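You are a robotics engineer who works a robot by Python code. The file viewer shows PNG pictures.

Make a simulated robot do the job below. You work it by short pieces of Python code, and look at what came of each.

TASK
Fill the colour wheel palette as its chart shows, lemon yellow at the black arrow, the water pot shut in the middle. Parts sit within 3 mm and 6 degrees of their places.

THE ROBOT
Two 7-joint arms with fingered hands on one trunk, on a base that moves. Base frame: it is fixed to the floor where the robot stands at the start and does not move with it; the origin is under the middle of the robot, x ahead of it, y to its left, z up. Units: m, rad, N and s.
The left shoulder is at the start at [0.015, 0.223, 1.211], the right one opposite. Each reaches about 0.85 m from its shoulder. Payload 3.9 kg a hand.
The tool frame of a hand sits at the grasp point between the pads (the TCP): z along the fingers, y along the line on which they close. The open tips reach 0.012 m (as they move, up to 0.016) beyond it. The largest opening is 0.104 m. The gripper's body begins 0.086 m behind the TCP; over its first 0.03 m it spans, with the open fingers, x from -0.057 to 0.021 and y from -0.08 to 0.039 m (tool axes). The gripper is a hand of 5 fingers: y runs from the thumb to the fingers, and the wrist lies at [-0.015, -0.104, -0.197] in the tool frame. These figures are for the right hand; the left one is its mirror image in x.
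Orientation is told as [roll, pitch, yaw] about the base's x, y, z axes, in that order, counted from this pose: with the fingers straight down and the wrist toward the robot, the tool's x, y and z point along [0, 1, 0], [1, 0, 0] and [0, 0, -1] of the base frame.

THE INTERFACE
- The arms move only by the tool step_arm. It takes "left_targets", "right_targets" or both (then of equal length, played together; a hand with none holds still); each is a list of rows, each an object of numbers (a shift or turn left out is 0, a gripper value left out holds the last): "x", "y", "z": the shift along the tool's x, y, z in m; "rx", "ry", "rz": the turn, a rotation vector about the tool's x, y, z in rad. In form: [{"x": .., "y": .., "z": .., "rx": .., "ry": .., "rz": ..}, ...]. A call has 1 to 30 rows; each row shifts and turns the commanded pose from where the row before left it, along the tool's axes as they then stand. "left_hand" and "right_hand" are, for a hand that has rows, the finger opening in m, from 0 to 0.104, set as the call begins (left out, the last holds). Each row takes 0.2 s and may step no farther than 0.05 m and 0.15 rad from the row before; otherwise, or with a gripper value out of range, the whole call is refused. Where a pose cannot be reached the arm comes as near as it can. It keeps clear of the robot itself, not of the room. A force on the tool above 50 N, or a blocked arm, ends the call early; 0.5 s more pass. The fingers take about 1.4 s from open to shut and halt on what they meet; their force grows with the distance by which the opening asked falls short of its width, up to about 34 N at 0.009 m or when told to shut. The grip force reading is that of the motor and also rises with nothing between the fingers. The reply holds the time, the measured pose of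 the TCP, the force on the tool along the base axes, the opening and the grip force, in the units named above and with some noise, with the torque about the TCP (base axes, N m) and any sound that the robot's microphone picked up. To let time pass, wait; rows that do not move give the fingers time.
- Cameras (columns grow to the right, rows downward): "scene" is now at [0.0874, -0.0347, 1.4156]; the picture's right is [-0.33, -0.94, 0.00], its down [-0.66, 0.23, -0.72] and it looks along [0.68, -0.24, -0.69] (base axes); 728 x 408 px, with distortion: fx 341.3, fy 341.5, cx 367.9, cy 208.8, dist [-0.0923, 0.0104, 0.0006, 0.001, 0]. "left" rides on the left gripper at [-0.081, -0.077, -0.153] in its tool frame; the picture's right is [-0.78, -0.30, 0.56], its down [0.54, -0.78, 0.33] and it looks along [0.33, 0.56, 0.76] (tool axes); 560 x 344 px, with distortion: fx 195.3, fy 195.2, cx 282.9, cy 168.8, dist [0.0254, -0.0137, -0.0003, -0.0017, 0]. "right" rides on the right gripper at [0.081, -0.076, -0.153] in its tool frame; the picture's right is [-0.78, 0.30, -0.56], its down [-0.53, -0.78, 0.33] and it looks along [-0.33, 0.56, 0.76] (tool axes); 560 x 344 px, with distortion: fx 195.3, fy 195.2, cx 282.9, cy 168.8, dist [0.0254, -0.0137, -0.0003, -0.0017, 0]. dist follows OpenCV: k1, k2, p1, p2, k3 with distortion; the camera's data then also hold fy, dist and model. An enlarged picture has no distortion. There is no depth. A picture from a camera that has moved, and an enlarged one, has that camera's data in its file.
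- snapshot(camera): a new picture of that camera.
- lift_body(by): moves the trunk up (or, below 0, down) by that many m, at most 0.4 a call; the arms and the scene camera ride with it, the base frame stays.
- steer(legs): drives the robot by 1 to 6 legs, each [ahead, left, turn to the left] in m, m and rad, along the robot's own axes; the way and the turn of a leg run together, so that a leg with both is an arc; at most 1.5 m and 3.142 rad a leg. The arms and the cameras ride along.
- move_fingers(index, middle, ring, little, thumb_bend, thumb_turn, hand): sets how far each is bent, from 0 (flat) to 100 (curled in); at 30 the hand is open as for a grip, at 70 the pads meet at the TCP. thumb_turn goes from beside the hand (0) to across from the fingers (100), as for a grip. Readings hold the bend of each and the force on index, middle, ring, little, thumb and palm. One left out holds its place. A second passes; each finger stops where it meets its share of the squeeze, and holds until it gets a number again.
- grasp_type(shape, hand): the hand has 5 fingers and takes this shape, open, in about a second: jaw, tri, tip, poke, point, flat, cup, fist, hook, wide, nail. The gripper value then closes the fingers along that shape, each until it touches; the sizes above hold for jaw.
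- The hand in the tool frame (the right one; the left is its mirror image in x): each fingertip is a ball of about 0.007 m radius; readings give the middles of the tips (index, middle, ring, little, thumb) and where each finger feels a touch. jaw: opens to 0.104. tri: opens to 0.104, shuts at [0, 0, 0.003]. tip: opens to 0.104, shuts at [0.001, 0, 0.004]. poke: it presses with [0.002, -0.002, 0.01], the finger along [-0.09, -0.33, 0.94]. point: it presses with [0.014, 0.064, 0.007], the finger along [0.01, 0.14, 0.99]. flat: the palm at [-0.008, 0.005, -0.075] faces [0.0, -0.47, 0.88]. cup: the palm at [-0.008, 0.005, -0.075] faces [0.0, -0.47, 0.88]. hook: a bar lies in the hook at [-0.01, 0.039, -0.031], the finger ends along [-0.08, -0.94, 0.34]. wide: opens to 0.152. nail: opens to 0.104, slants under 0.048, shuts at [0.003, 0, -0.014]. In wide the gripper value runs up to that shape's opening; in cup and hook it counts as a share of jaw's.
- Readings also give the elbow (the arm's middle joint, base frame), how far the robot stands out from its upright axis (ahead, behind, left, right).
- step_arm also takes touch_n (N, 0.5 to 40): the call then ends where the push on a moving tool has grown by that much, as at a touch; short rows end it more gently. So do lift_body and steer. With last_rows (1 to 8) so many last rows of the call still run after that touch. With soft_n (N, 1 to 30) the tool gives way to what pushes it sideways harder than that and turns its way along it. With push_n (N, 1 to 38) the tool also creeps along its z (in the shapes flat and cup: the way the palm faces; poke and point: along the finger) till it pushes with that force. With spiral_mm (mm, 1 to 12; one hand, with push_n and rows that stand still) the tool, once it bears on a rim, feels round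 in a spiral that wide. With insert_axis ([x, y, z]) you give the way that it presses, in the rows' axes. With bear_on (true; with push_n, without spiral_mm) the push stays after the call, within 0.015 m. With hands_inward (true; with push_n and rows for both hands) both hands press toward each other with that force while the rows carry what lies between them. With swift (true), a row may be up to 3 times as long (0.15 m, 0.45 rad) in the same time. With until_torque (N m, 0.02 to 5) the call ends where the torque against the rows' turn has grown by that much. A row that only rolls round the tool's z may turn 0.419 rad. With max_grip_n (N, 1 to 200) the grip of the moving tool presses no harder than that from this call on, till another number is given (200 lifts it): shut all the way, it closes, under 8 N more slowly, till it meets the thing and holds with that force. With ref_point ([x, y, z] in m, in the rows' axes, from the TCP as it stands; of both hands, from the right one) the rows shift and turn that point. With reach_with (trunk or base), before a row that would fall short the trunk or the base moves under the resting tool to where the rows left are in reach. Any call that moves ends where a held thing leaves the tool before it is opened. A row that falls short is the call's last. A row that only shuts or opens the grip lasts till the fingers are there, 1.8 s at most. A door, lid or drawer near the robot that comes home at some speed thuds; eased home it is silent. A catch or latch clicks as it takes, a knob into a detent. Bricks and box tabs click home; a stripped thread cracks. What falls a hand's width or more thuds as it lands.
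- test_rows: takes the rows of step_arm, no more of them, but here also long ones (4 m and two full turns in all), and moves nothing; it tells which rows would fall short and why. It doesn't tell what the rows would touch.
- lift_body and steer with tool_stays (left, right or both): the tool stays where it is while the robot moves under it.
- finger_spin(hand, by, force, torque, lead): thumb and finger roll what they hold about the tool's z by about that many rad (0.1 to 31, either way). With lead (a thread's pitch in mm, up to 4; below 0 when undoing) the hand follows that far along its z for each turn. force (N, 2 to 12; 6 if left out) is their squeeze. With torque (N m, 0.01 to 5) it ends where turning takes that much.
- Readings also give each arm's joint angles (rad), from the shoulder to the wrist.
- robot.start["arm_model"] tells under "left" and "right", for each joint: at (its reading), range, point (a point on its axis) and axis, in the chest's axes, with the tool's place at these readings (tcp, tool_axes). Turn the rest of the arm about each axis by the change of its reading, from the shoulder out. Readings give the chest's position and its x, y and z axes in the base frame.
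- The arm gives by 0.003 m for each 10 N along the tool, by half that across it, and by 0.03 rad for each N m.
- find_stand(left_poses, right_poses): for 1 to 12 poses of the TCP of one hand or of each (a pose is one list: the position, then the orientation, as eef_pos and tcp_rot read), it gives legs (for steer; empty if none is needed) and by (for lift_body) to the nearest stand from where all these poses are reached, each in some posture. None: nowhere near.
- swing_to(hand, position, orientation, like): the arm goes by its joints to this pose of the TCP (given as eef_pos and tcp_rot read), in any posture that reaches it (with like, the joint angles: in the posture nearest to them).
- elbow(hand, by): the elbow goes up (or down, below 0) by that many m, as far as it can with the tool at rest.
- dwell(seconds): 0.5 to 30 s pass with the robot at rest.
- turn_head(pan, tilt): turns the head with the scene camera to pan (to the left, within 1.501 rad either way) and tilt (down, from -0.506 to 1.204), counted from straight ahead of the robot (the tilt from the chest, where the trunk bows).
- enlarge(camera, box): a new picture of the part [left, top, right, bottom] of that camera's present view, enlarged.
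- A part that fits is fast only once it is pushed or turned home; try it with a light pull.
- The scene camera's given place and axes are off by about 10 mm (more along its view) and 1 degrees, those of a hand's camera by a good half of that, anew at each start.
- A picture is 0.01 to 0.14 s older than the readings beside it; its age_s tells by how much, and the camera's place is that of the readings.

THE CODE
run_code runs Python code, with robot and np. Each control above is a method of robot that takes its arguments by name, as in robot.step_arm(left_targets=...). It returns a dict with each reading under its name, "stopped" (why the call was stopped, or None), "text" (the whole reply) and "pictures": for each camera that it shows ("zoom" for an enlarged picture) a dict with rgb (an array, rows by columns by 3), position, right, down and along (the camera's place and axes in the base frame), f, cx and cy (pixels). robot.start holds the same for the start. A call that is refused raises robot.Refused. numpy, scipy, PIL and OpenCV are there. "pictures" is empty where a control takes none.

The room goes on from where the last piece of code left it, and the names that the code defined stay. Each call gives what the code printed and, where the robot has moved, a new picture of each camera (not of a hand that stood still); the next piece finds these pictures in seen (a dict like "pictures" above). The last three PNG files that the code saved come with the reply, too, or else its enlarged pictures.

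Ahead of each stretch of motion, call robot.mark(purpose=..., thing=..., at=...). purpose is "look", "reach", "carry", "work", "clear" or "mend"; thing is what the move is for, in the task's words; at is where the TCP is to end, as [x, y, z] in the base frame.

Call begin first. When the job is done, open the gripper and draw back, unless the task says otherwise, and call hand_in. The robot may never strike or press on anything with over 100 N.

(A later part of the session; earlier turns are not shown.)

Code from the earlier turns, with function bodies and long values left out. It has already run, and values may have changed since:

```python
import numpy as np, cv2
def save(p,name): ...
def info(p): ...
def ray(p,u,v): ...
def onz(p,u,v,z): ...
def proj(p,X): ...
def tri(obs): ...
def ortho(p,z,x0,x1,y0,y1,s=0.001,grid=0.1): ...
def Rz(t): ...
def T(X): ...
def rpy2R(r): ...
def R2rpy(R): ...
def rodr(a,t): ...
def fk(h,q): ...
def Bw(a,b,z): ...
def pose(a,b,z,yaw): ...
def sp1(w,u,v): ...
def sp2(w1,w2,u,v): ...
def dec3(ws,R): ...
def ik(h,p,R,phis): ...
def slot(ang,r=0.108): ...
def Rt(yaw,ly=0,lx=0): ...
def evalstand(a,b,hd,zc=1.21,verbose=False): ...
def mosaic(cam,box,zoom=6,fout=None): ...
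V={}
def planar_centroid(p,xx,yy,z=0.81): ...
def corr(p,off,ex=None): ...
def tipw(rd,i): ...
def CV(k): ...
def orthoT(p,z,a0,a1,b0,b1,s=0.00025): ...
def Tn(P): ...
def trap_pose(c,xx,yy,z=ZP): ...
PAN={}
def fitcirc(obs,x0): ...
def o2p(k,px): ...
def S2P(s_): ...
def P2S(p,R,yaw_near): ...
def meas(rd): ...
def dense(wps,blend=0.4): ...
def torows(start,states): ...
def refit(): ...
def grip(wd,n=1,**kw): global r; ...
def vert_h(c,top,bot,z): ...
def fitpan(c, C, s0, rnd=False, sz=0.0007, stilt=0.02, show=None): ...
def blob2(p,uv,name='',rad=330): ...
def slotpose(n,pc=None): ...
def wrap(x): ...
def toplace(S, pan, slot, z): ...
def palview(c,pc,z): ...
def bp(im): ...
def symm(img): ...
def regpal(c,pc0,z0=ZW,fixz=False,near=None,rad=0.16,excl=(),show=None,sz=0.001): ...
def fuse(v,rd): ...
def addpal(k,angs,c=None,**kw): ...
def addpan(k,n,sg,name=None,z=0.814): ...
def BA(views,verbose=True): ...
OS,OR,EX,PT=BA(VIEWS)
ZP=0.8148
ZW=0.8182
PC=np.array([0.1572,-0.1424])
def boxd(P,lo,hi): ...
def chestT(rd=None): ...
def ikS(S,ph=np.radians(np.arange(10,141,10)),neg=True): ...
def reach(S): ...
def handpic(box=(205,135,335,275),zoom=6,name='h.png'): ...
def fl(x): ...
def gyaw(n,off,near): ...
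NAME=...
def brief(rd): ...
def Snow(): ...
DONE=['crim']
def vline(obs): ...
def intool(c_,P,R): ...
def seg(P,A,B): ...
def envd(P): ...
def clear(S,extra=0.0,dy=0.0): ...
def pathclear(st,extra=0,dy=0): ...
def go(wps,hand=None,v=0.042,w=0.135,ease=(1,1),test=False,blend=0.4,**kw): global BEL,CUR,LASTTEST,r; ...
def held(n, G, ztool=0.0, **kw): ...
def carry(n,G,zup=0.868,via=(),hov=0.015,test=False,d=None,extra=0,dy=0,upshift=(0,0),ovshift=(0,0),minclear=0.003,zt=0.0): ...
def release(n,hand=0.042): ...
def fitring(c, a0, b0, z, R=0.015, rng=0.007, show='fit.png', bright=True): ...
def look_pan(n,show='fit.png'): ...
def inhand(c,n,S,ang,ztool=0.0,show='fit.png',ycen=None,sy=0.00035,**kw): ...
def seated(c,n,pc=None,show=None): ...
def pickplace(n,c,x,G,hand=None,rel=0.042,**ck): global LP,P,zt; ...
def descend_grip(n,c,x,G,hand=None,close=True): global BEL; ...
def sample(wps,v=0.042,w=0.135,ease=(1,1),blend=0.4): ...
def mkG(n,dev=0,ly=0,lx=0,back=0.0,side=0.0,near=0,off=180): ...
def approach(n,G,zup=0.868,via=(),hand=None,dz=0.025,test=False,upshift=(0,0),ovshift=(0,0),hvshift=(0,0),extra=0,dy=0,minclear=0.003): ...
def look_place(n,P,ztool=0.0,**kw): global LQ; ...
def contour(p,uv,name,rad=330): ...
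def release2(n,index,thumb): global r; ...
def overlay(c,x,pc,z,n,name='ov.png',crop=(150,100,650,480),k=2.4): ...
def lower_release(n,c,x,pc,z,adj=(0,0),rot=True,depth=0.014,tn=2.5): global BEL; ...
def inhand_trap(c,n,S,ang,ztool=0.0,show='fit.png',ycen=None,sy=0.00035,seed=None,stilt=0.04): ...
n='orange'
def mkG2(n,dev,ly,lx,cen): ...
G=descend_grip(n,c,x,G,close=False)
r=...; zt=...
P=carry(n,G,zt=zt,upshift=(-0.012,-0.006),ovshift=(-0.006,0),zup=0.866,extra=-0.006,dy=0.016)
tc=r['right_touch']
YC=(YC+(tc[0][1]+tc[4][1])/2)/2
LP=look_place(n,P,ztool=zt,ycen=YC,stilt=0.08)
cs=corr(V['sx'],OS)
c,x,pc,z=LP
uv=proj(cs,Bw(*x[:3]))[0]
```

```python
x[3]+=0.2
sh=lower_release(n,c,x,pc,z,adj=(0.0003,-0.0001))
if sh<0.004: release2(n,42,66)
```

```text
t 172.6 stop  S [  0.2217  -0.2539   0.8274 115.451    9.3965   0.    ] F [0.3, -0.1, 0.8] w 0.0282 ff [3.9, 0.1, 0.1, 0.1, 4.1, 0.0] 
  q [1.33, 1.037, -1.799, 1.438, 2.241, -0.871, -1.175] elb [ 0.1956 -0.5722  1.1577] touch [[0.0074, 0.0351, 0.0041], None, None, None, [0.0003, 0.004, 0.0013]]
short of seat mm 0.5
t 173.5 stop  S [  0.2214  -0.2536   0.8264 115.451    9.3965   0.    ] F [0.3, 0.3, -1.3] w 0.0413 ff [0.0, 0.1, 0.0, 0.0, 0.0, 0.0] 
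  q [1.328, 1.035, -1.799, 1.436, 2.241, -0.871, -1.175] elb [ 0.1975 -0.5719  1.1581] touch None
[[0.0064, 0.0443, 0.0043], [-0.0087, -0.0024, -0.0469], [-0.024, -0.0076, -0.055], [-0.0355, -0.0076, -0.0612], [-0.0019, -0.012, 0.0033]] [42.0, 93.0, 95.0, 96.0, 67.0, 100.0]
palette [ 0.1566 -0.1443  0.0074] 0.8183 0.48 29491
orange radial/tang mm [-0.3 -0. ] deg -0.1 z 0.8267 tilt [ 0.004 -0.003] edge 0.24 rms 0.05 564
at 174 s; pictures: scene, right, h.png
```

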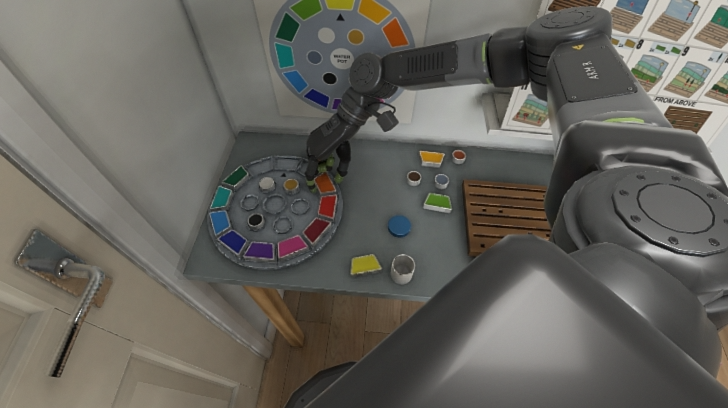

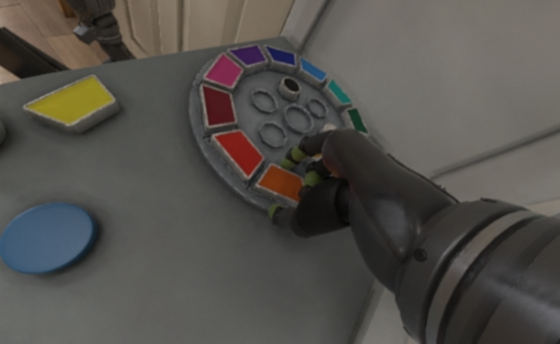

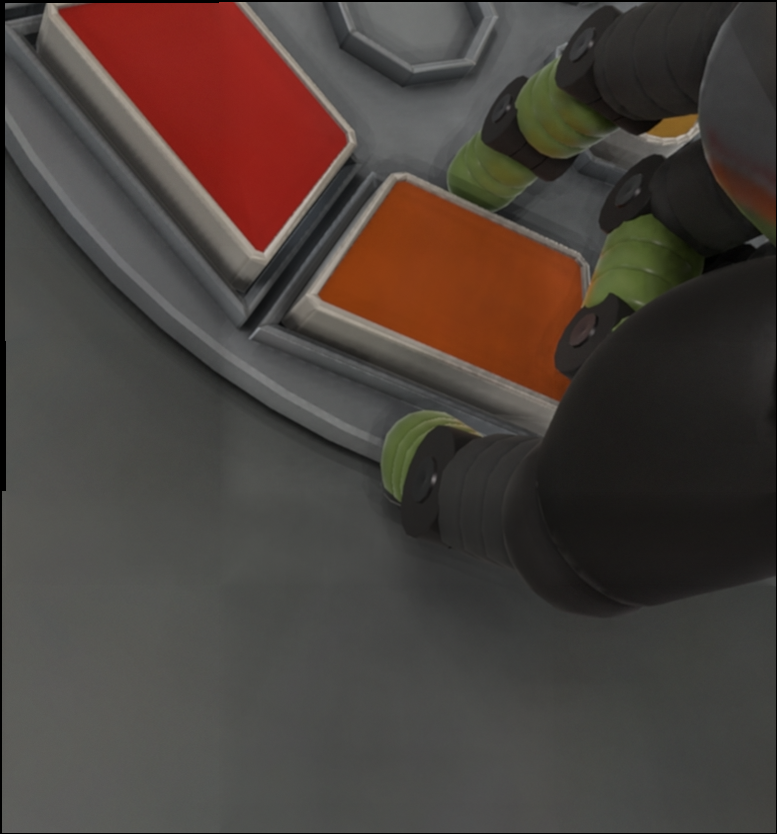

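```python
for n,ys,pys in (('umber',(50,60,70,80,90),(110,120)),('grey',(0,15,30,45),(20,30,160,170,180)),('sienna',(-70,-55,-45,-30,-15),(-10,0,10))):
    for ly in (0,-10,-20):
        print(n,'ly',ly,[(y,clear(np.r_[PAN[n][:2],ZP,y,ly,0]),round(reach(np.r_[PAN[n][:2],ZP,y,ly,0]),2)) for y in ys])
        print('     place',[(y,clear(np.r_[slotpose(n)[:2],0.828,y,ly,0]),round(reach(np.r_[slotpose(n)[:2],0.828,y,ly,0]),2)) for y in pys])
for n,near in (('lgreen',180),('amber',0),('yellow',190)):
    for ly in (0,-8,10,15,20):
        G_=mkG(n,0,ly,0,near=near,off=0);P_=toplace(G_,PAN[n],slotpose(n),0.828);P_[3]=wrap(P_[3]);print(n,ly,clear(G_),clear(P_),round(reach(G_),2),round(reach(P_),2))
```

```text
umber ly 0 [(50, (0.0377, 'flange/shelf'), np.float64(0.53)), (60, (0.0292, 'flange/shelf'), np.float64(0.59)), (70, (0.0148, 'wrist/card'), np.float64(0.65)), (80, (-0.0004, 'wrist/card'), np.float64(0.72)), (90, (-0.0112, 'wrist/card'), np.float64(0.79))]
     place [(110, (0.1443, 'k4/left'), np.float64(0.68)), (120, (0.1388, 'k4/left'), np.float64(0.75))]
umber ly -10 [(50, (0.0615, 'flange/shelf'), np.float64(0.44)), (60, (0.0511, 'flange/shelf'), np.float64(0.48)), (70, (0.0412, 'flange/shelf'), np.float64(0.53)), (80, (0.0289, 'wrist/shelf'), np.float64(0.59)), (90, (0.0124, 'wrist/card'), np.float64(0.66))]
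     place [(110, (0.1461, 'cam/pot'), np.float64(0.56)), (120, (0.1406, 'cam/pot'), np.float64(0.62))]
umber ly -20 [(50, (0.0848, 'palm3/shelf'), np.float64(0.38)), (60, (0.0736, 'flange/shelf'), np.float64(0.41)), (70, (0.0617, 'flange/shelf'), np.float64(0.44)), (80, (0.0497, 'flange/shelf'), np.float64(0.49)), (90, (0.0349, 'wrist/shelf'), np.float64(0.55))]
     place [(110, (0.125, 'cam/pot'), np.float64(0.47)), (120, (0.1143, 'cam/pot'), np.float64(0.52))]
grey ly 0 [(0, (0.0185, 'palm2/shelf'), np.float64(0.36)), (15, (0.0133, 'palm2/shelf'), np.float64(0.39)), (30, (0.0113, 'palm3/shelf'), np.float64(0.44)), (45, (-0.0011, 'palm3/shelf'), np.float64(0.51))]
     place [(20, (0.0297, 'cam/frame'), np.float64(0.65)), (30, (0.0479, 'cam/frame'), np.float64(0.69)), (160, (0.0526, 'k4/left'), np.float64(0.72)), (170, (0.0543, 'k4/left'), np.float64(0.62)), (180, (0.0454, 'wrist/left'), np.float64(0.52))]
grey ly -10 [(0, (0.0293, 'k4/shelf'), np.float64(0.37)), (15, (0.0265, 'palm2/shelf'), np.float64(0.36)), (30, (0.0254, 'palm2/shelf'), np.float64(0.38)), (45, (0.0195, 'palm3/shelf'), np.float64(0.42))]
     place [(20, (0.0012, 'cam/frame'), np.float64(0.52)), (30, (0.0228, 'cam/frame'), np.float64(0.61)), (160, (0.0671, 'k4/left'), np.float64(0.81)), (170, (0.0695, 'k4/left'), np.float64(0.77)), (180, (0.0648, 'wrist/back'), np.float64(0.64))]
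grey ly -20 [(0, (0.0406, 'k4/shelf'), np.float64(0.41)), (15, (0.0437, 'palm2/shelf'), np.float64(0.36)), (30, (0.0425, 'palm2/shelf'), np.float64(0.34)), (45, (0.0409, 'palm3/shelf'), np.float64(0.36))]
     place [(20, (-0.022, 'cam/frame'), np.float64(0.5)), (30, (0.0009, 'cam/frame'), np.float64(0.5)), (160, (0.0813, 'p4/left'), np.float64(0.98)), (170, (0.0756, 'wrist/back'), np.float64(0.84)), (180, (0.0648, 'wrist/back'), np.float64(0.72))]
sienna ly 0 [(-70, (-0.0225, 'cam/back'), np.float64(0.47)), (-55, (0.0002, 'palm2/shelf'), np.float64(0.56)), (-45, (-0.0045, 'palm3/shelf'), np.float64(0.64)), (-30, (-0.0171, 'palm3/shelf'), np.float64(0.64)), (-15, (-0.0198, 'palm3/shelf'), np.float64(0.61))]
     place [(-10, (0.097, 'cam/frame'), np.float64(0.45)), (0, (0.1033, 'cam/frame'), np.float64(0.44)), (10, (0.1156, 'cam/frame'), np.float64(0.5))]
sienna ly -10 [(-70, (-0.0495, 'cam/back'), np.float64(0.4)), (-55, (-0.0158, 'cam/back'), np.float64(0.47)), (-45, (-0.0032, 'palm2/shelf'), np.float64(0.53)), (-30, (-0.0045, 'palm2/shelf'), np.float64(0.64)), (-15, (-0.0093, 'palm3/shelf'), np.float64(0.65))]
     place [(-10, (0.0694, 'cam/left'), np.float64(0.38)), (0, (0.0764, 'cam/frame'), np.float64(0.43)), (10, (0.087, 'cam/frame'), np.float64(0.45))]
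sienna ly -20 [(-70, (-0.0732, 'cam/back'), np.float64(0.41)), (-55, (-0.0364, 'cam/back'), np.float64(0.38)), (-45, (-0.0093, 'cam/back'), np.float64(0.42)), (-30, (-0.0046, 'mcp/back'), np.float64(0.51)), (-15, (-0.0004, 'pip/back'), np.float64(0.62))]
     place [(-10, (0.0446, 'cam/left'), np.float64(0.34)), (0, (0.0538, 'cam/frame'), np.float64(0.33)), (10, (0.0618, 'cam/frame'), np.float64(0.38))]
lgreen 0 (-0.0064, 'cam/card') (0.0596, 'cam/left') 0.63 0.88
lgreen -8 (-0.0084, 'cam/card') (0.0391, 'cam/left') 0.64 0.76
lgreen 10 (0.0087, 'cam/card') (0.0684, 'k4/back') 0.54 0.98
lgreen 15 (0.0165, 'wrist/back') (0.0651, 'k4/back') 0.49 0.97
lgreen 20 (0.0146, 'wrist/back') (0.062, 'k4/back') 0.44 0.97
amber 0 (0.016, 'pip/back') (0.0819, 'cam/left') 0.56 0.47
amber -8 (0.0158, 'pip/back') (0.0614, 'cam/left') 0.58 0.41
amber 10 (0.0058, 'palm3/shelf') (0.0879, 'pip/back') 0.56 0.42
amber 15 (-0.0024, 'flange/shelf') (0.0895, 'pip/back') 0.57 0.37
amber 20 (-0.0112, 'flange/shelf') (0.0911, 'pip/back') 0.59 0.39
yellow 0 (0.031, 'pip/pot') (0.0592, 'cam/left') 0.58 0.64
yellow -8 (0.026, 'pip/pot') (0.0355, 'cam/left') 0.55 0.55
yellow 10 (0.0358, 'itip/pot') (0.0669, 'pip/back') 0.64 0.74
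yellow 15 (0.0358, 'itip/pot') (0.0669, 'pip/back') 0.58 0.75
yellow 20 (0.0358, 'itip/pot') (0.0669, 'pip/back') 0.53 0.8
at 174 s; pictures: none, as the robot has not moved
```

```python
n='umber'
def mkR(n,yaw,ly=0,lx=0,dz=0.001):
    G=np.r_[PAN[n][:2],ZP+dz,yaw,ly,lx];tip=Rt(*G[3:])@np.array([0,0,0.0036]);G[:2]-=tip[:2];G[2]+=-tip[2]-0.0036;return G
G=mkR(n,75,-10)
up=Snow();up[2]=0.858;up[0]-=0.002
go([up],ease=(1,0))
ov=G.copy();ov[2]=0.866;hv=G.copy();hv[2]+=0.025;mid=(up+ov)/2;mid[2]=0.868;mid[3]=85;mid[4]=-5
st=go([mid,ov,hv],test=True);pcl=pathclear(st);print(pcl);assert pcl[0]>0.008 and LASTTEST.startswith('every')
robot.mark(purpose='reach',thing=NAME[n],at=fl(Bw(*G[:3])));go([mid,ov,hv],hand=0.041)
print(r['right_shape'],r['right_fingertips'])
c,x=look_pan(n)
```

```text
t 174.3 stop  S [  0.2192  -0.2533   0.8583 115.451    9.2819   0.    ] F [0.0, 0.1, 0.0] w 0.0422 ff [0.0, 0.0, 0.0, 0.0, 0.0, 0.0] 
  q [1.388, 1.075, -1.785, 1.504, 2.204, -0.909, -1.1] elb [ 0.1949 -0.5816  1.168 ] touch None
9 every row is in reach
(0.0226, 'wrist/back')
t 176.5 stop  S [ 0.2546 -0.4231  0.8411 75.097  -9.7975  0.2326] F [0.6, -1.0, -0.1] w 0.0408 ff [0.0, 0.0, 0.0, 0.1, 0.0, 0.0] 
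  q [1.36, 1.669, -1.953, 2.014, 1.103, -0.365, -0.009] elb [ 0.0972 -0.7447  1.2033] touch None
tip [[0.0005, 0.0282, 0.004], [-0.008, -0.0045, -0.0471], [-0.0251, -0.0072, -0.0545], [-0.0355, -0.0076, -0.0612], [-0.001, -0.0276, 0.0032]]
umber seen [ 0.2557 -0.4223  0.8148] vs map [-1.3 -0.4] score 51.1 tcp [ 0.2546 -0.4232  0.841 ]
at 177 s; pictures: scene, right, fit.png
```

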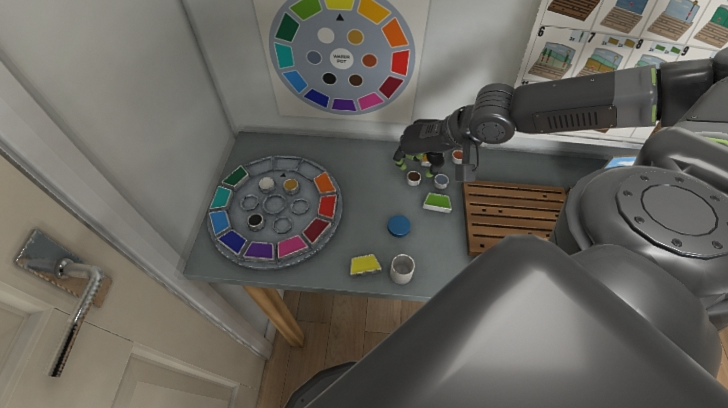

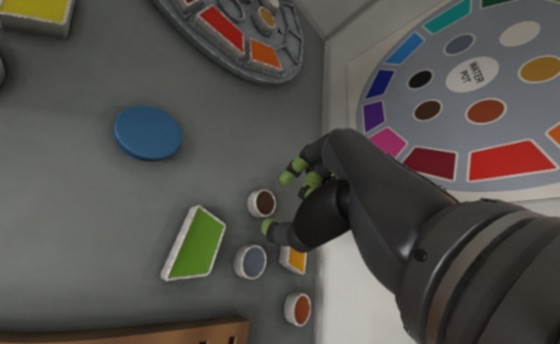

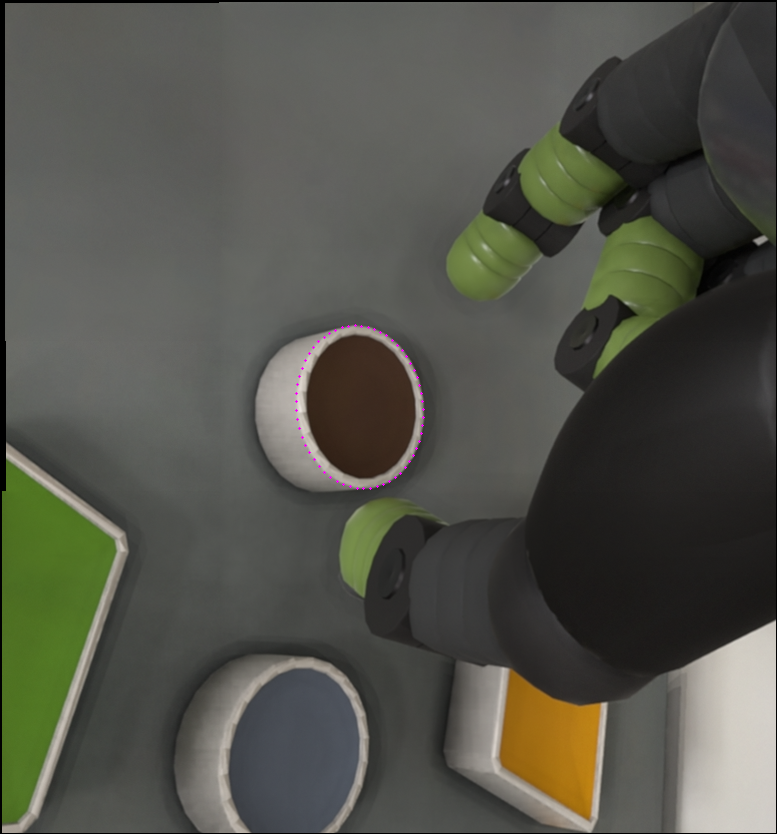

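```python
print(pickplace(n,c,x,G,d=43,zup=0.864,rel=0.041))
```

```text
t 178.1 stop  S [  0.2546  -0.4213   0.8163  75.1148 -10.3705   0.    ] F [0.2, 0.7, 0.9] w 0.0408 ff [0.0, 0.1, 0.0, 0.1, 0.1, 0.0] 
  q [1.332, 1.616, -2.009, 1.97, 0.929, -0.291, 0.157] elb [ 0.1101 -0.7369  1.1978] touch None
t 179.7 stop  S [  0.2547  -0.4215   0.8165  75.1148 -10.3705   0.    ] F [-0.1, -0.3, 0.3] w 0.0267 ff [5.2, 0.1, 0.0, 0.0, 5.2, 0.0] 
  q [1.332, 1.616, -2.009, 1.97, 0.927, -0.291, 0.157] elb [ 0.1101 -0.7369  1.1978] touch [[-0.001, 0.0139, 0.0037], None, None, None, [-0.0013, -0.0163, 0.0025]]
round [ 0.2568 -0.4238  0.814 ] score 34.3 in tool mm [-1.7 -1.   2.7] ycen -0.7 k 2.4
11 every row is in reach
clear (0.0394, 'flange/shelf') place [  0.1098  -0.1685   0.8294 118.     -10.       0.    ] (0.1423, 'cam/pot')
t 182.3 stop  S [  0.1098  -0.1686   0.8453 117.5565 -10.1411  -0.4074] F [0.2, 0.2, 0.1] w 0.0267 ff [5.0, 0.0, 0.1, 0.1, 5.1, 0.0] 
  q [1.447, 0.932, -1.963, 1.944, 1.223, -0.468, -0.192] elb [ 0.2024 -0.5374  1.1744] touch [[-0.0014, 0.0142, 0.0041], None, None, None, [-0.0008, -0.016, 0.0031]]
palette [ 0.1571 -0.1435 -0.0172] 0.8184 0.803 21074
  seated vs palette [('crim', array([-0.2,  0.1])), ('red', array([0.1, 0.4])), ('blue', array([0.2, 1.5])), ('purple', array([0.1, 0.2])), ('pink', array([0.4, 0.2]))]
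round [ 0.1135 -0.1676  0.8437] score 26.8 in tool mm [-2.4 -0.6  2.2] ycen -0.7 k -0.7
offset mm [-1.4 -1.9] deg 0
t 184.1 stop  S [  0.1098  -0.1704   0.8291 117.4317 -10.141   -0.4656] F [0.5, -1.4, -0.7] w 0.0275 ff [4.8, 0.0, 0.0, 0.0, 5.2, 0.0] 
  q [1.405, 0.922, -1.963, 1.922, 1.178, -0.445, -0.176] elb [ 0.2019 -0.5337  1.1649] touch [[-0.0013, 0.0133, 0.0044], None, None, None, [-0.0007, -0.016, 0.0026]]
short of seat mm 0.2
t 185.6 stop  S [  0.1096  -0.1703   0.8295 117.4317 -10.141   -0.4656] F [0.1, 0.1, -0.8] w 0.0408 ff [0.0, 0.1, 0.0, 0.1, 0.0, 0.0] 
  q [1.407, 0.922, -1.962, 1.923, 1.178, -0.445, -0.175] elb [ 0.202  -0.5319  1.1661] touch None
palette [ 0.1576 -0.1439 -0.0302] 0.8183 0.78 18477
umber off mm [-0.2  0.6] score 48.4
True
at 186 s; pictures: scene, right, fit0.png, fit.png, h.png
```

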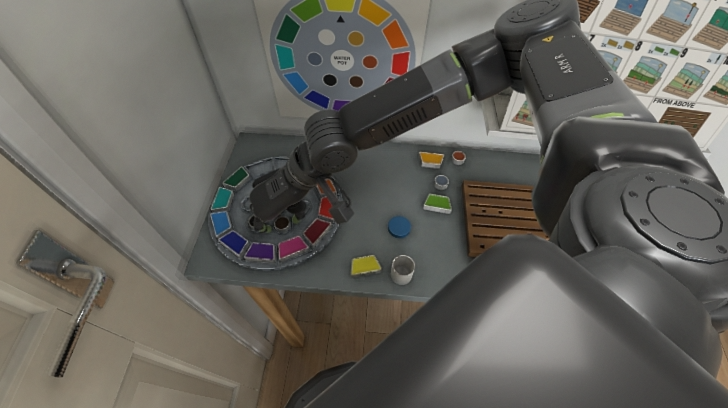

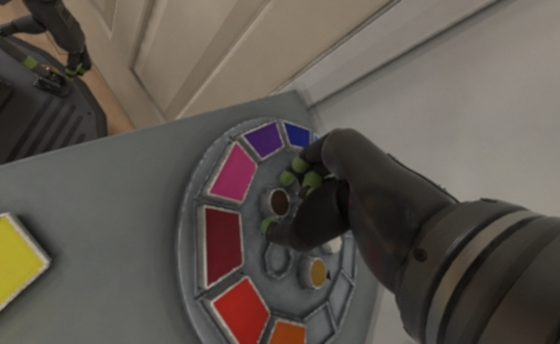

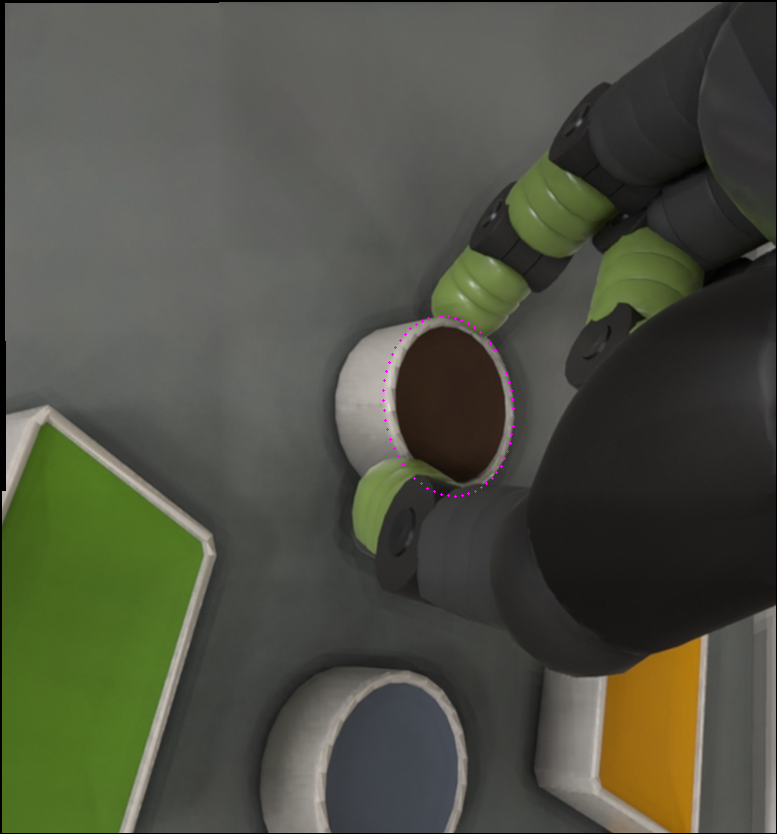

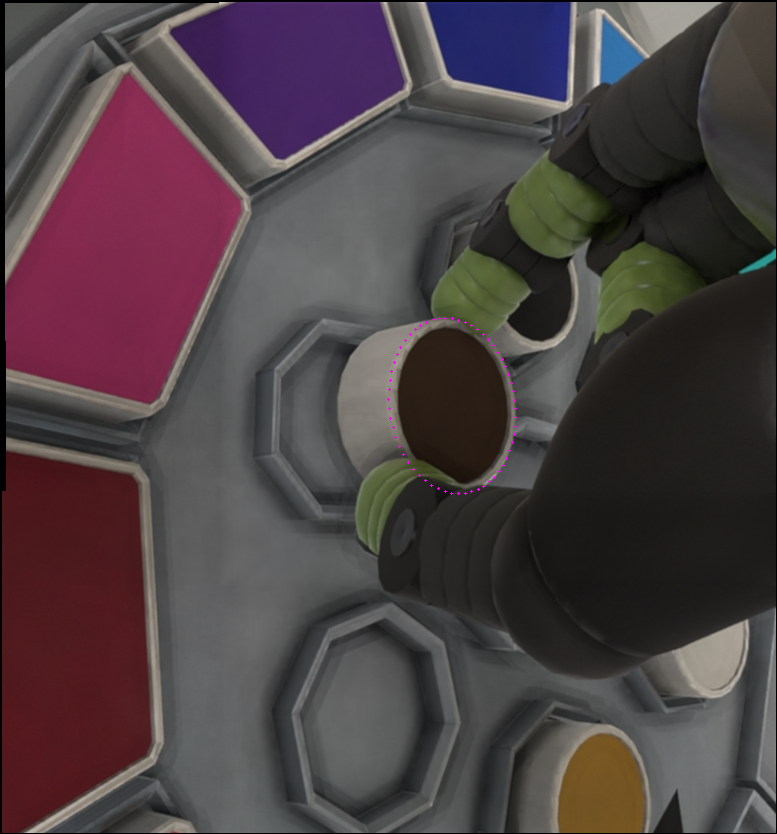

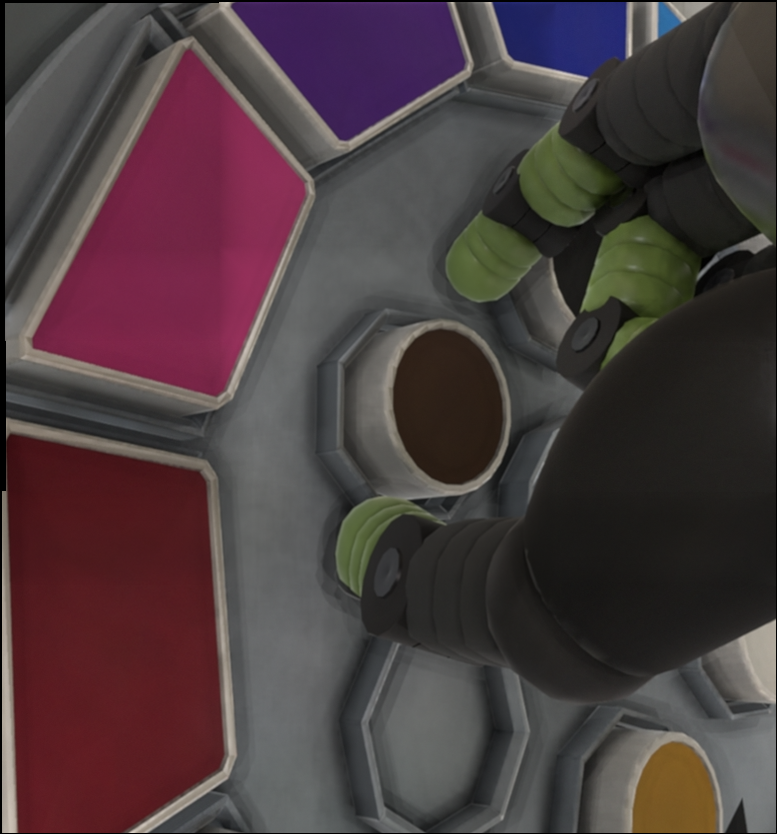

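```python
n='yellow';G=mkG(n,0,0,0,near=190,off=0);G[2]=ZP+0.0005
approach(n,G,zup=0.866)
c,x=look_pan(n)
```

```text
14 every row is in reach
clear (0.0343, 'dip/pot') at grasp (0.0309, 'pip/pot') reach 0.59
t 188.9 stop  S [  0.046   -0.3346   0.8405 195.9524   0.2865  -0.1719] F [0.7, 0.5, 0.0] w 0.0408 ff [0.1, 0.0, 0.0, 0.0, 0.0, 0.0] 
  q [1.426, 0.986, -1.96, 1.976, 1.957, -1.227, -1.84] elb [ 0.2002 -0.5566  1.1709] touch None
yellow seen [   0.0473   -0.3356    0.8148 -163.8641] vs map [ 0.2 -2.5] edge 0.21 rms 0.05 484 tcp [ 0.0469 -0.3347  0.8406]
at 189 s; pictures: scene, right, fit.png
```

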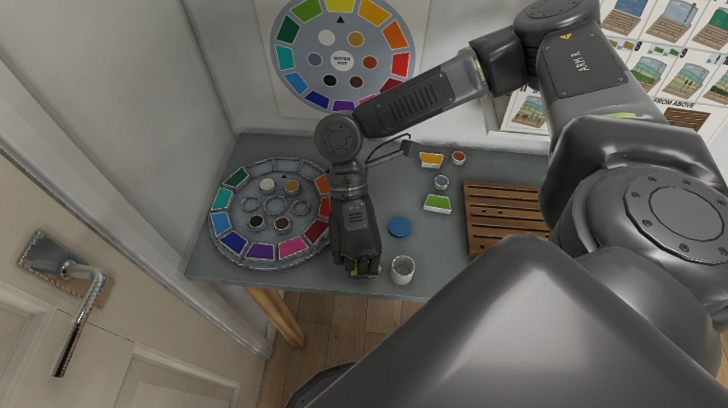

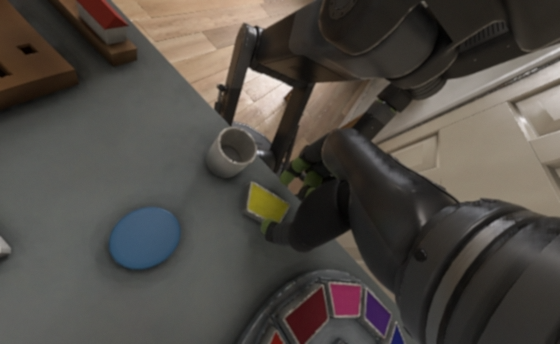

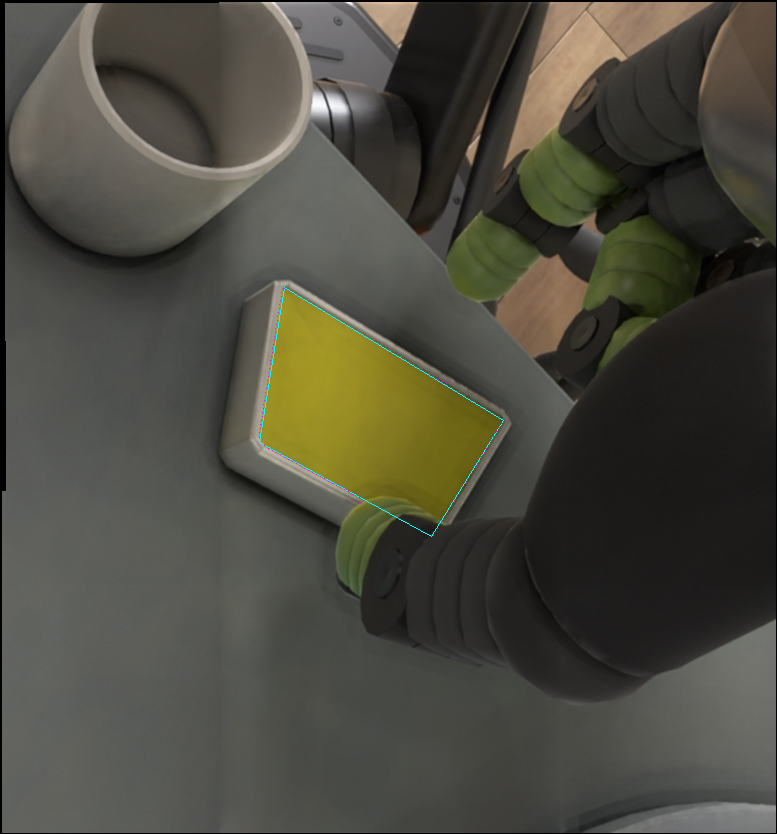

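```python
print(pickplace(n,c,x,G,zup=0.868))
```

```text
t 190.5 stop  S [  0.0466  -0.3359   0.8176 195.8367  -0.2865  -0.0573] F [-0.4, -0.5, -0.5] w 0.0408 ff [0.0, 0.0, 0.1, 0.1, 0.0, 0.1] 
  q [1.391, 0.967, -1.995, 1.934, 1.937, -1.175, -1.88] elb [ 0.1988 -0.549   1.1612] touch None
t 191.7 stop  S [  0.0468  -0.3359   0.8176 195.8367  -0.2865  -0.0573] F [0.0, -0.7, -0.6] w 0.0309 ff [5.0, 0.0, 0.0, 0.0, 5.0, 0.0] 
  q [1.391, 0.967, -1.993, 1.934, 1.937, -1.173, -1.88] elb [ 0.2002 -0.5475  1.1637] touch [[0.0, 0.0149, 0.004], None, None, None, [0.0005, -0.0166, 0.0022]]
pan [   0.0486   -0.3361    0.8172 -163.6027] tilt [ 0.005 -0.026] edge 0.22 rms 0.04 338 in tool mm [ 0.2 -1.3 -0.5] ycen -1.3 k -0.5
29 every row is in reach
clear (0.0333, 'dip/pot') place [ 0.2664 -0.1427  0.8265 -0.3114  0.      0.    ] (0.059, 'cam/left')
t 197.9 stop  S [ 0.2655 -0.1435  0.8429 -0.0014 -0.3438 -0.2292] F [-0.2, 0.2, 0.2] w 0.0291 ff [4.9, 0.0, 0.1, 0.0, 5.0, 0.0] 
  q [1.325, 0.634, -1.716, 1.557, 0.71, -1.445, 1.89] elb [ 0.1935 -0.4411  1.1342] touch [[-0.0003, 0.0149, 0.0045], None, None, None, [0.0012, -0.0172, 0.0026]]
palette [ 0.1558 -0.1426  0.0411] 0.8181 0.817 15229
  seated vs palette [('dgreen', array([0.8, 0.3])), ('orange', array([-0.1, -0.4]))]
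pan [ 0.2644 -0.1435  0.8421  0.1576] tilt [0.015 0.   ] edge 0.06 rms 0.05 399 in tool mm [-0.1 -1.1  0.4] ycen -1.0 k 0.9
offset mm [-0.7  0.9] deg -0.12
t 200.4 stop stopped in row 6 (right hand): the force on the tool changed by as muc S [ 0.2649 -0.1437  0.8283  0.1125 -0.3438 -0.3438] F [0.8, 0.8, -0.1] w 0.0292 ff [5.3, 0.0, 0.1, 0.0, 5.1, 0.0] 
  q [1.297, 0.621, -1.719, 1.531, 0.688, -1.424, 1.899] elb [ 0.1878 -0.4375  1.1259] touch [[-0.0007, 0.014, 0.0035], None, None, None, [0.0003, -0.0172, 0.0019]]
short of seat mm 1.0
t 202.0 stop  S [ 0.2647 -0.1426  0.8281  0.1125 -0.3438 -0.3438] F [-0.3, 0.6, -0.1] w 0.041 ff [0.1, 0.0, 0.1, 0.0, 0.0, 0.1] 
  q [1.295, 0.623, -1.719, 1.534, 0.686, -1.424, 1.901] elb [ 0.1929 -0.4389  1.1251] touch None
palette [ 0.1565 -0.1417 -0.1119] 0.8184 0.77 14102
yellow radial/tang mm [ 0.  -0.5] deg -0.3 z 0.8266 tilt [-0.01   0.002] edge 0.34 rms 0.04 544
True
at 202 s; pictures: scene, right, fit0.png, fit.png, h.png
```

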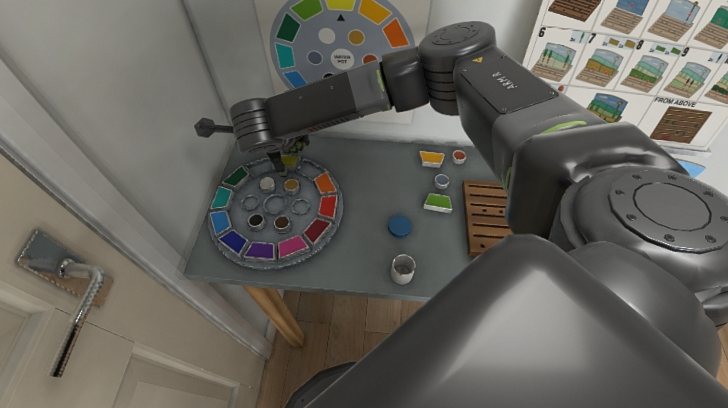

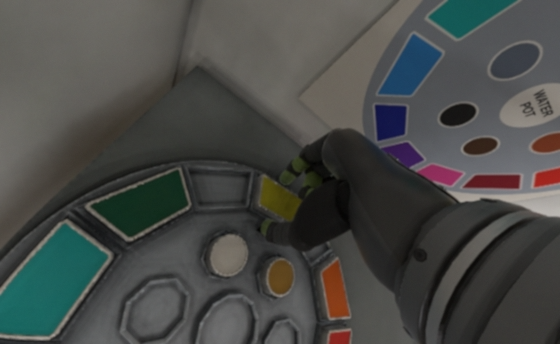

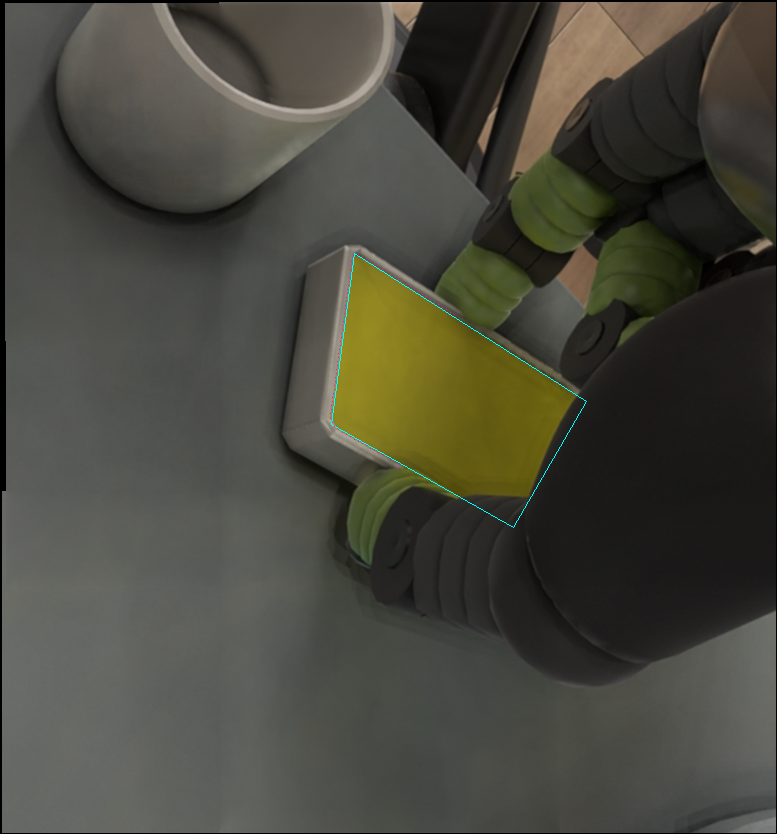

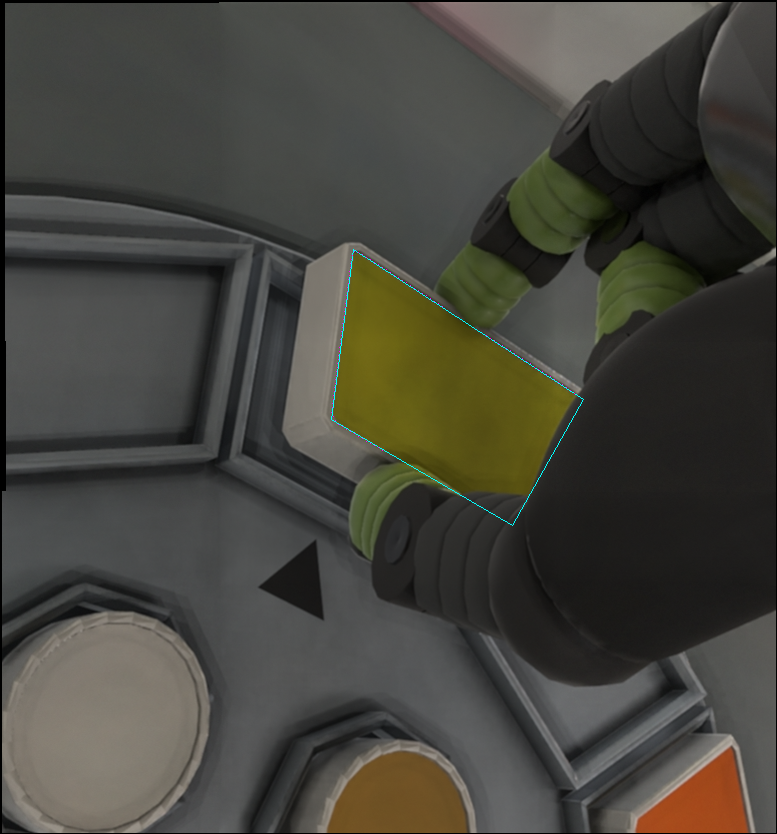

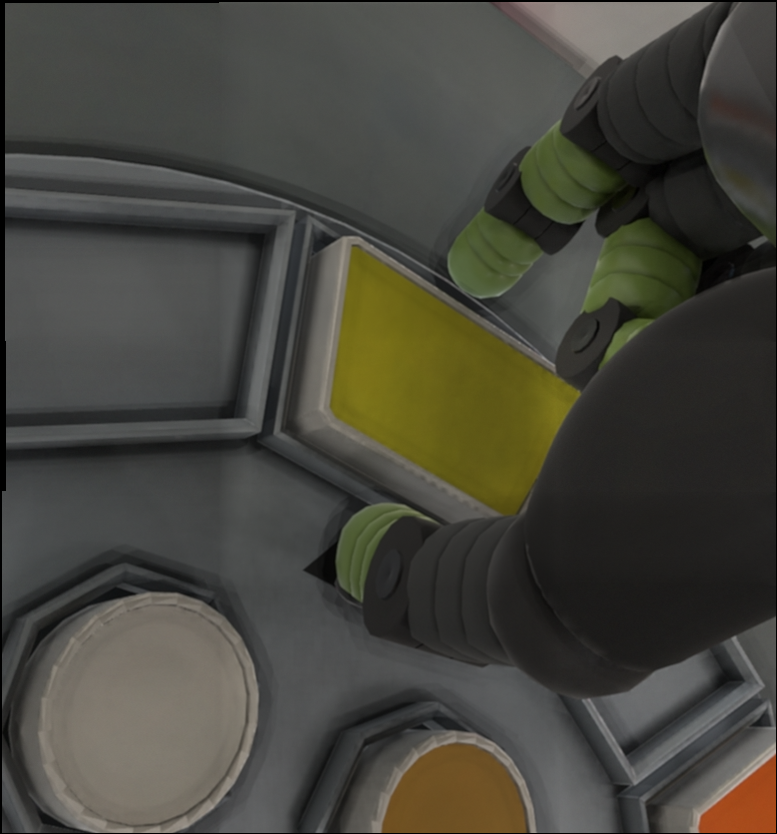

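```python
n='amber';G=mkG(n,0,-5,0,near=0,off=0);G[2]=ZP+0.0005
approach(n,G,zup=0.864,ovshift=(-0.008,0.004),hvshift=(-0.002,0))
c,x=look_pan(n)
if np.linalg.norm(x[:2]-PAN[n][:2])<0.004: print(pickplace(n,c,x,G,zup=0.864,upshift=(-0.005,0.003),rel=0.038))
```

```text
11 every row is in reach
clear (0.0179, 'pip/back') at grasp (0.0159, 'pip/back') reach 0.58
t 205.2 stop  S [ 0.3117 -0.4612  0.8393 -2.617  -4.6409  0.2299] F [0.3, 0.3, 0.4] w 0.041 ff [0.0, 0.0, 0.0, 0.0, 0.1, 0.0] 
  q [1.213, 1.492, -1.777, 2.0, 0.555, -1.145, 1.723] elb [ 0.1362 -0.7088  1.1923] touch None
amber seen [ 0.316  -0.4597  0.8149 -2.8452] vs map [0.2 1.2] edge 0.15 rms 0.05 622 tcp [ 0.3108 -0.4607  0.8387]
t 207.0 stop  S [ 0.3167 -0.4598  0.815  -3.2559 -4.9847  0.115 ] F [-0.2, -1.0, 0.8] w 0.041 ff [0.1, 0.0, 0.0, 0.1, 0.0, 0.1] 
  q [1.169, 1.438, -1.792, 1.932, 0.52, -1.114, 1.77] elb [ 0.1432 -0.6911  1.1831] touch None
t 208.4 stop  S [ 0.3165 -0.4599  0.8149 -3.2559 -4.9847  0.115 ] F [-0.8, -0.9, 0.7] w 0.0298 ff [5.3, 0.1, 0.0, 0.0, 5.5, 0.0] 
  q [1.169, 1.44, -1.792, 1.932, 0.52, -1.114, 1.77] elb [ 0.1432 -0.6911  1.1831] touch [[-0.0003, 0.017, 0.0041], None, None, None, [-0.0003, -0.0158, 0.0029]]
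pan [ 0.3165 -0.4595  0.8161 -2.587 ] tilt [ 0.04  -0.001] edge 0.15 rms 0.05 411 in tool mm [ 0.3  0.1 -1. ] ycen -0.1 k -1.0
10 every row is in reach
clear (0.0171, 'pip/back') place [  0.2503  -0.1967   0.826  -30.3082  -5.       0.    ] (0.0693, 'cam/left')
t 211.5 stop  S [  0.2496  -0.1958   0.8383 -30.268   -5.2712  -0.1726] F [-0.8, 0.1, -0.8] w 0.0295 ff [5.3, 0.0, 0.0, 0.0, 5.3, 0.1] 
  q [1.29, 0.585, -1.662, 1.491, 0.89, -1.785, 2.241] elb [ 0.187  -0.4312  1.1248] touch [[0.0, 0.016, 0.0042], None, None, None, [-0.0006, -0.0166, 0.0029]]
palette [ 0.1567 -0.1419  0.0318] 0.818 0.796 12087
  seated vs palette [('red', array([-0.3,  0.1])), ('yellow', array([-0.1, -0.6]))]
pan [  0.2497  -0.195    0.8402 -30.2487] tilt [ 0.017 -0.004] edge 0.17 rms 0.05 426 in tool mm [ 0.1 -0.  -1.2] ycen -0.1 k -0.2
offset mm [ 0.5 -0.8] deg 0.28
t 213.2 stop stopped in row 5 (right hand): the force on the tool changed by as muc S [  0.2505  -0.1968   0.8271 -29.8668  -5.2139  -0.1726] F [0.8, -0.4, -0.1] w 0.0289 ff [5.7, 0.0, 0.0, 0.1, 5.4, 0.0] 
  q [1.271, 0.583, -1.665, 1.478, 0.873, -1.763, 2.236] elb [ 0.188  -0.4291  1.118 ] touch [[-0.0002, 0.0163, 0.0038], None, None, None, [-0.0004, -0.0165, 0.0029]]
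short of seat mm 1.4
t 214.8 stop  S [  0.2506  -0.197    0.8272 -29.8716  -5.0993  -0.2301] F [-0.4, 0.0, -0.5] w 0.0383 ff [0.0, 0.1, 0.1, 0.0, 0.0, 0.1] 
  q [1.271, 0.583, -1.665, 1.478, 0.873, -1.763, 2.238] elb [ 0.188  -0.4291  1.118 ] touch None
palette [ 0.157  -0.1428  0.0101] 0.8181 0.799 10348
amber radial/tang mm [0.4 0.3] deg -0.7 z 0.8266 tilt [-0.004  0.   ] edge 0.32 rms 0.05 642
True
at 215 s; pictures: scene, right, fit0.png, fit.png, h.png
```

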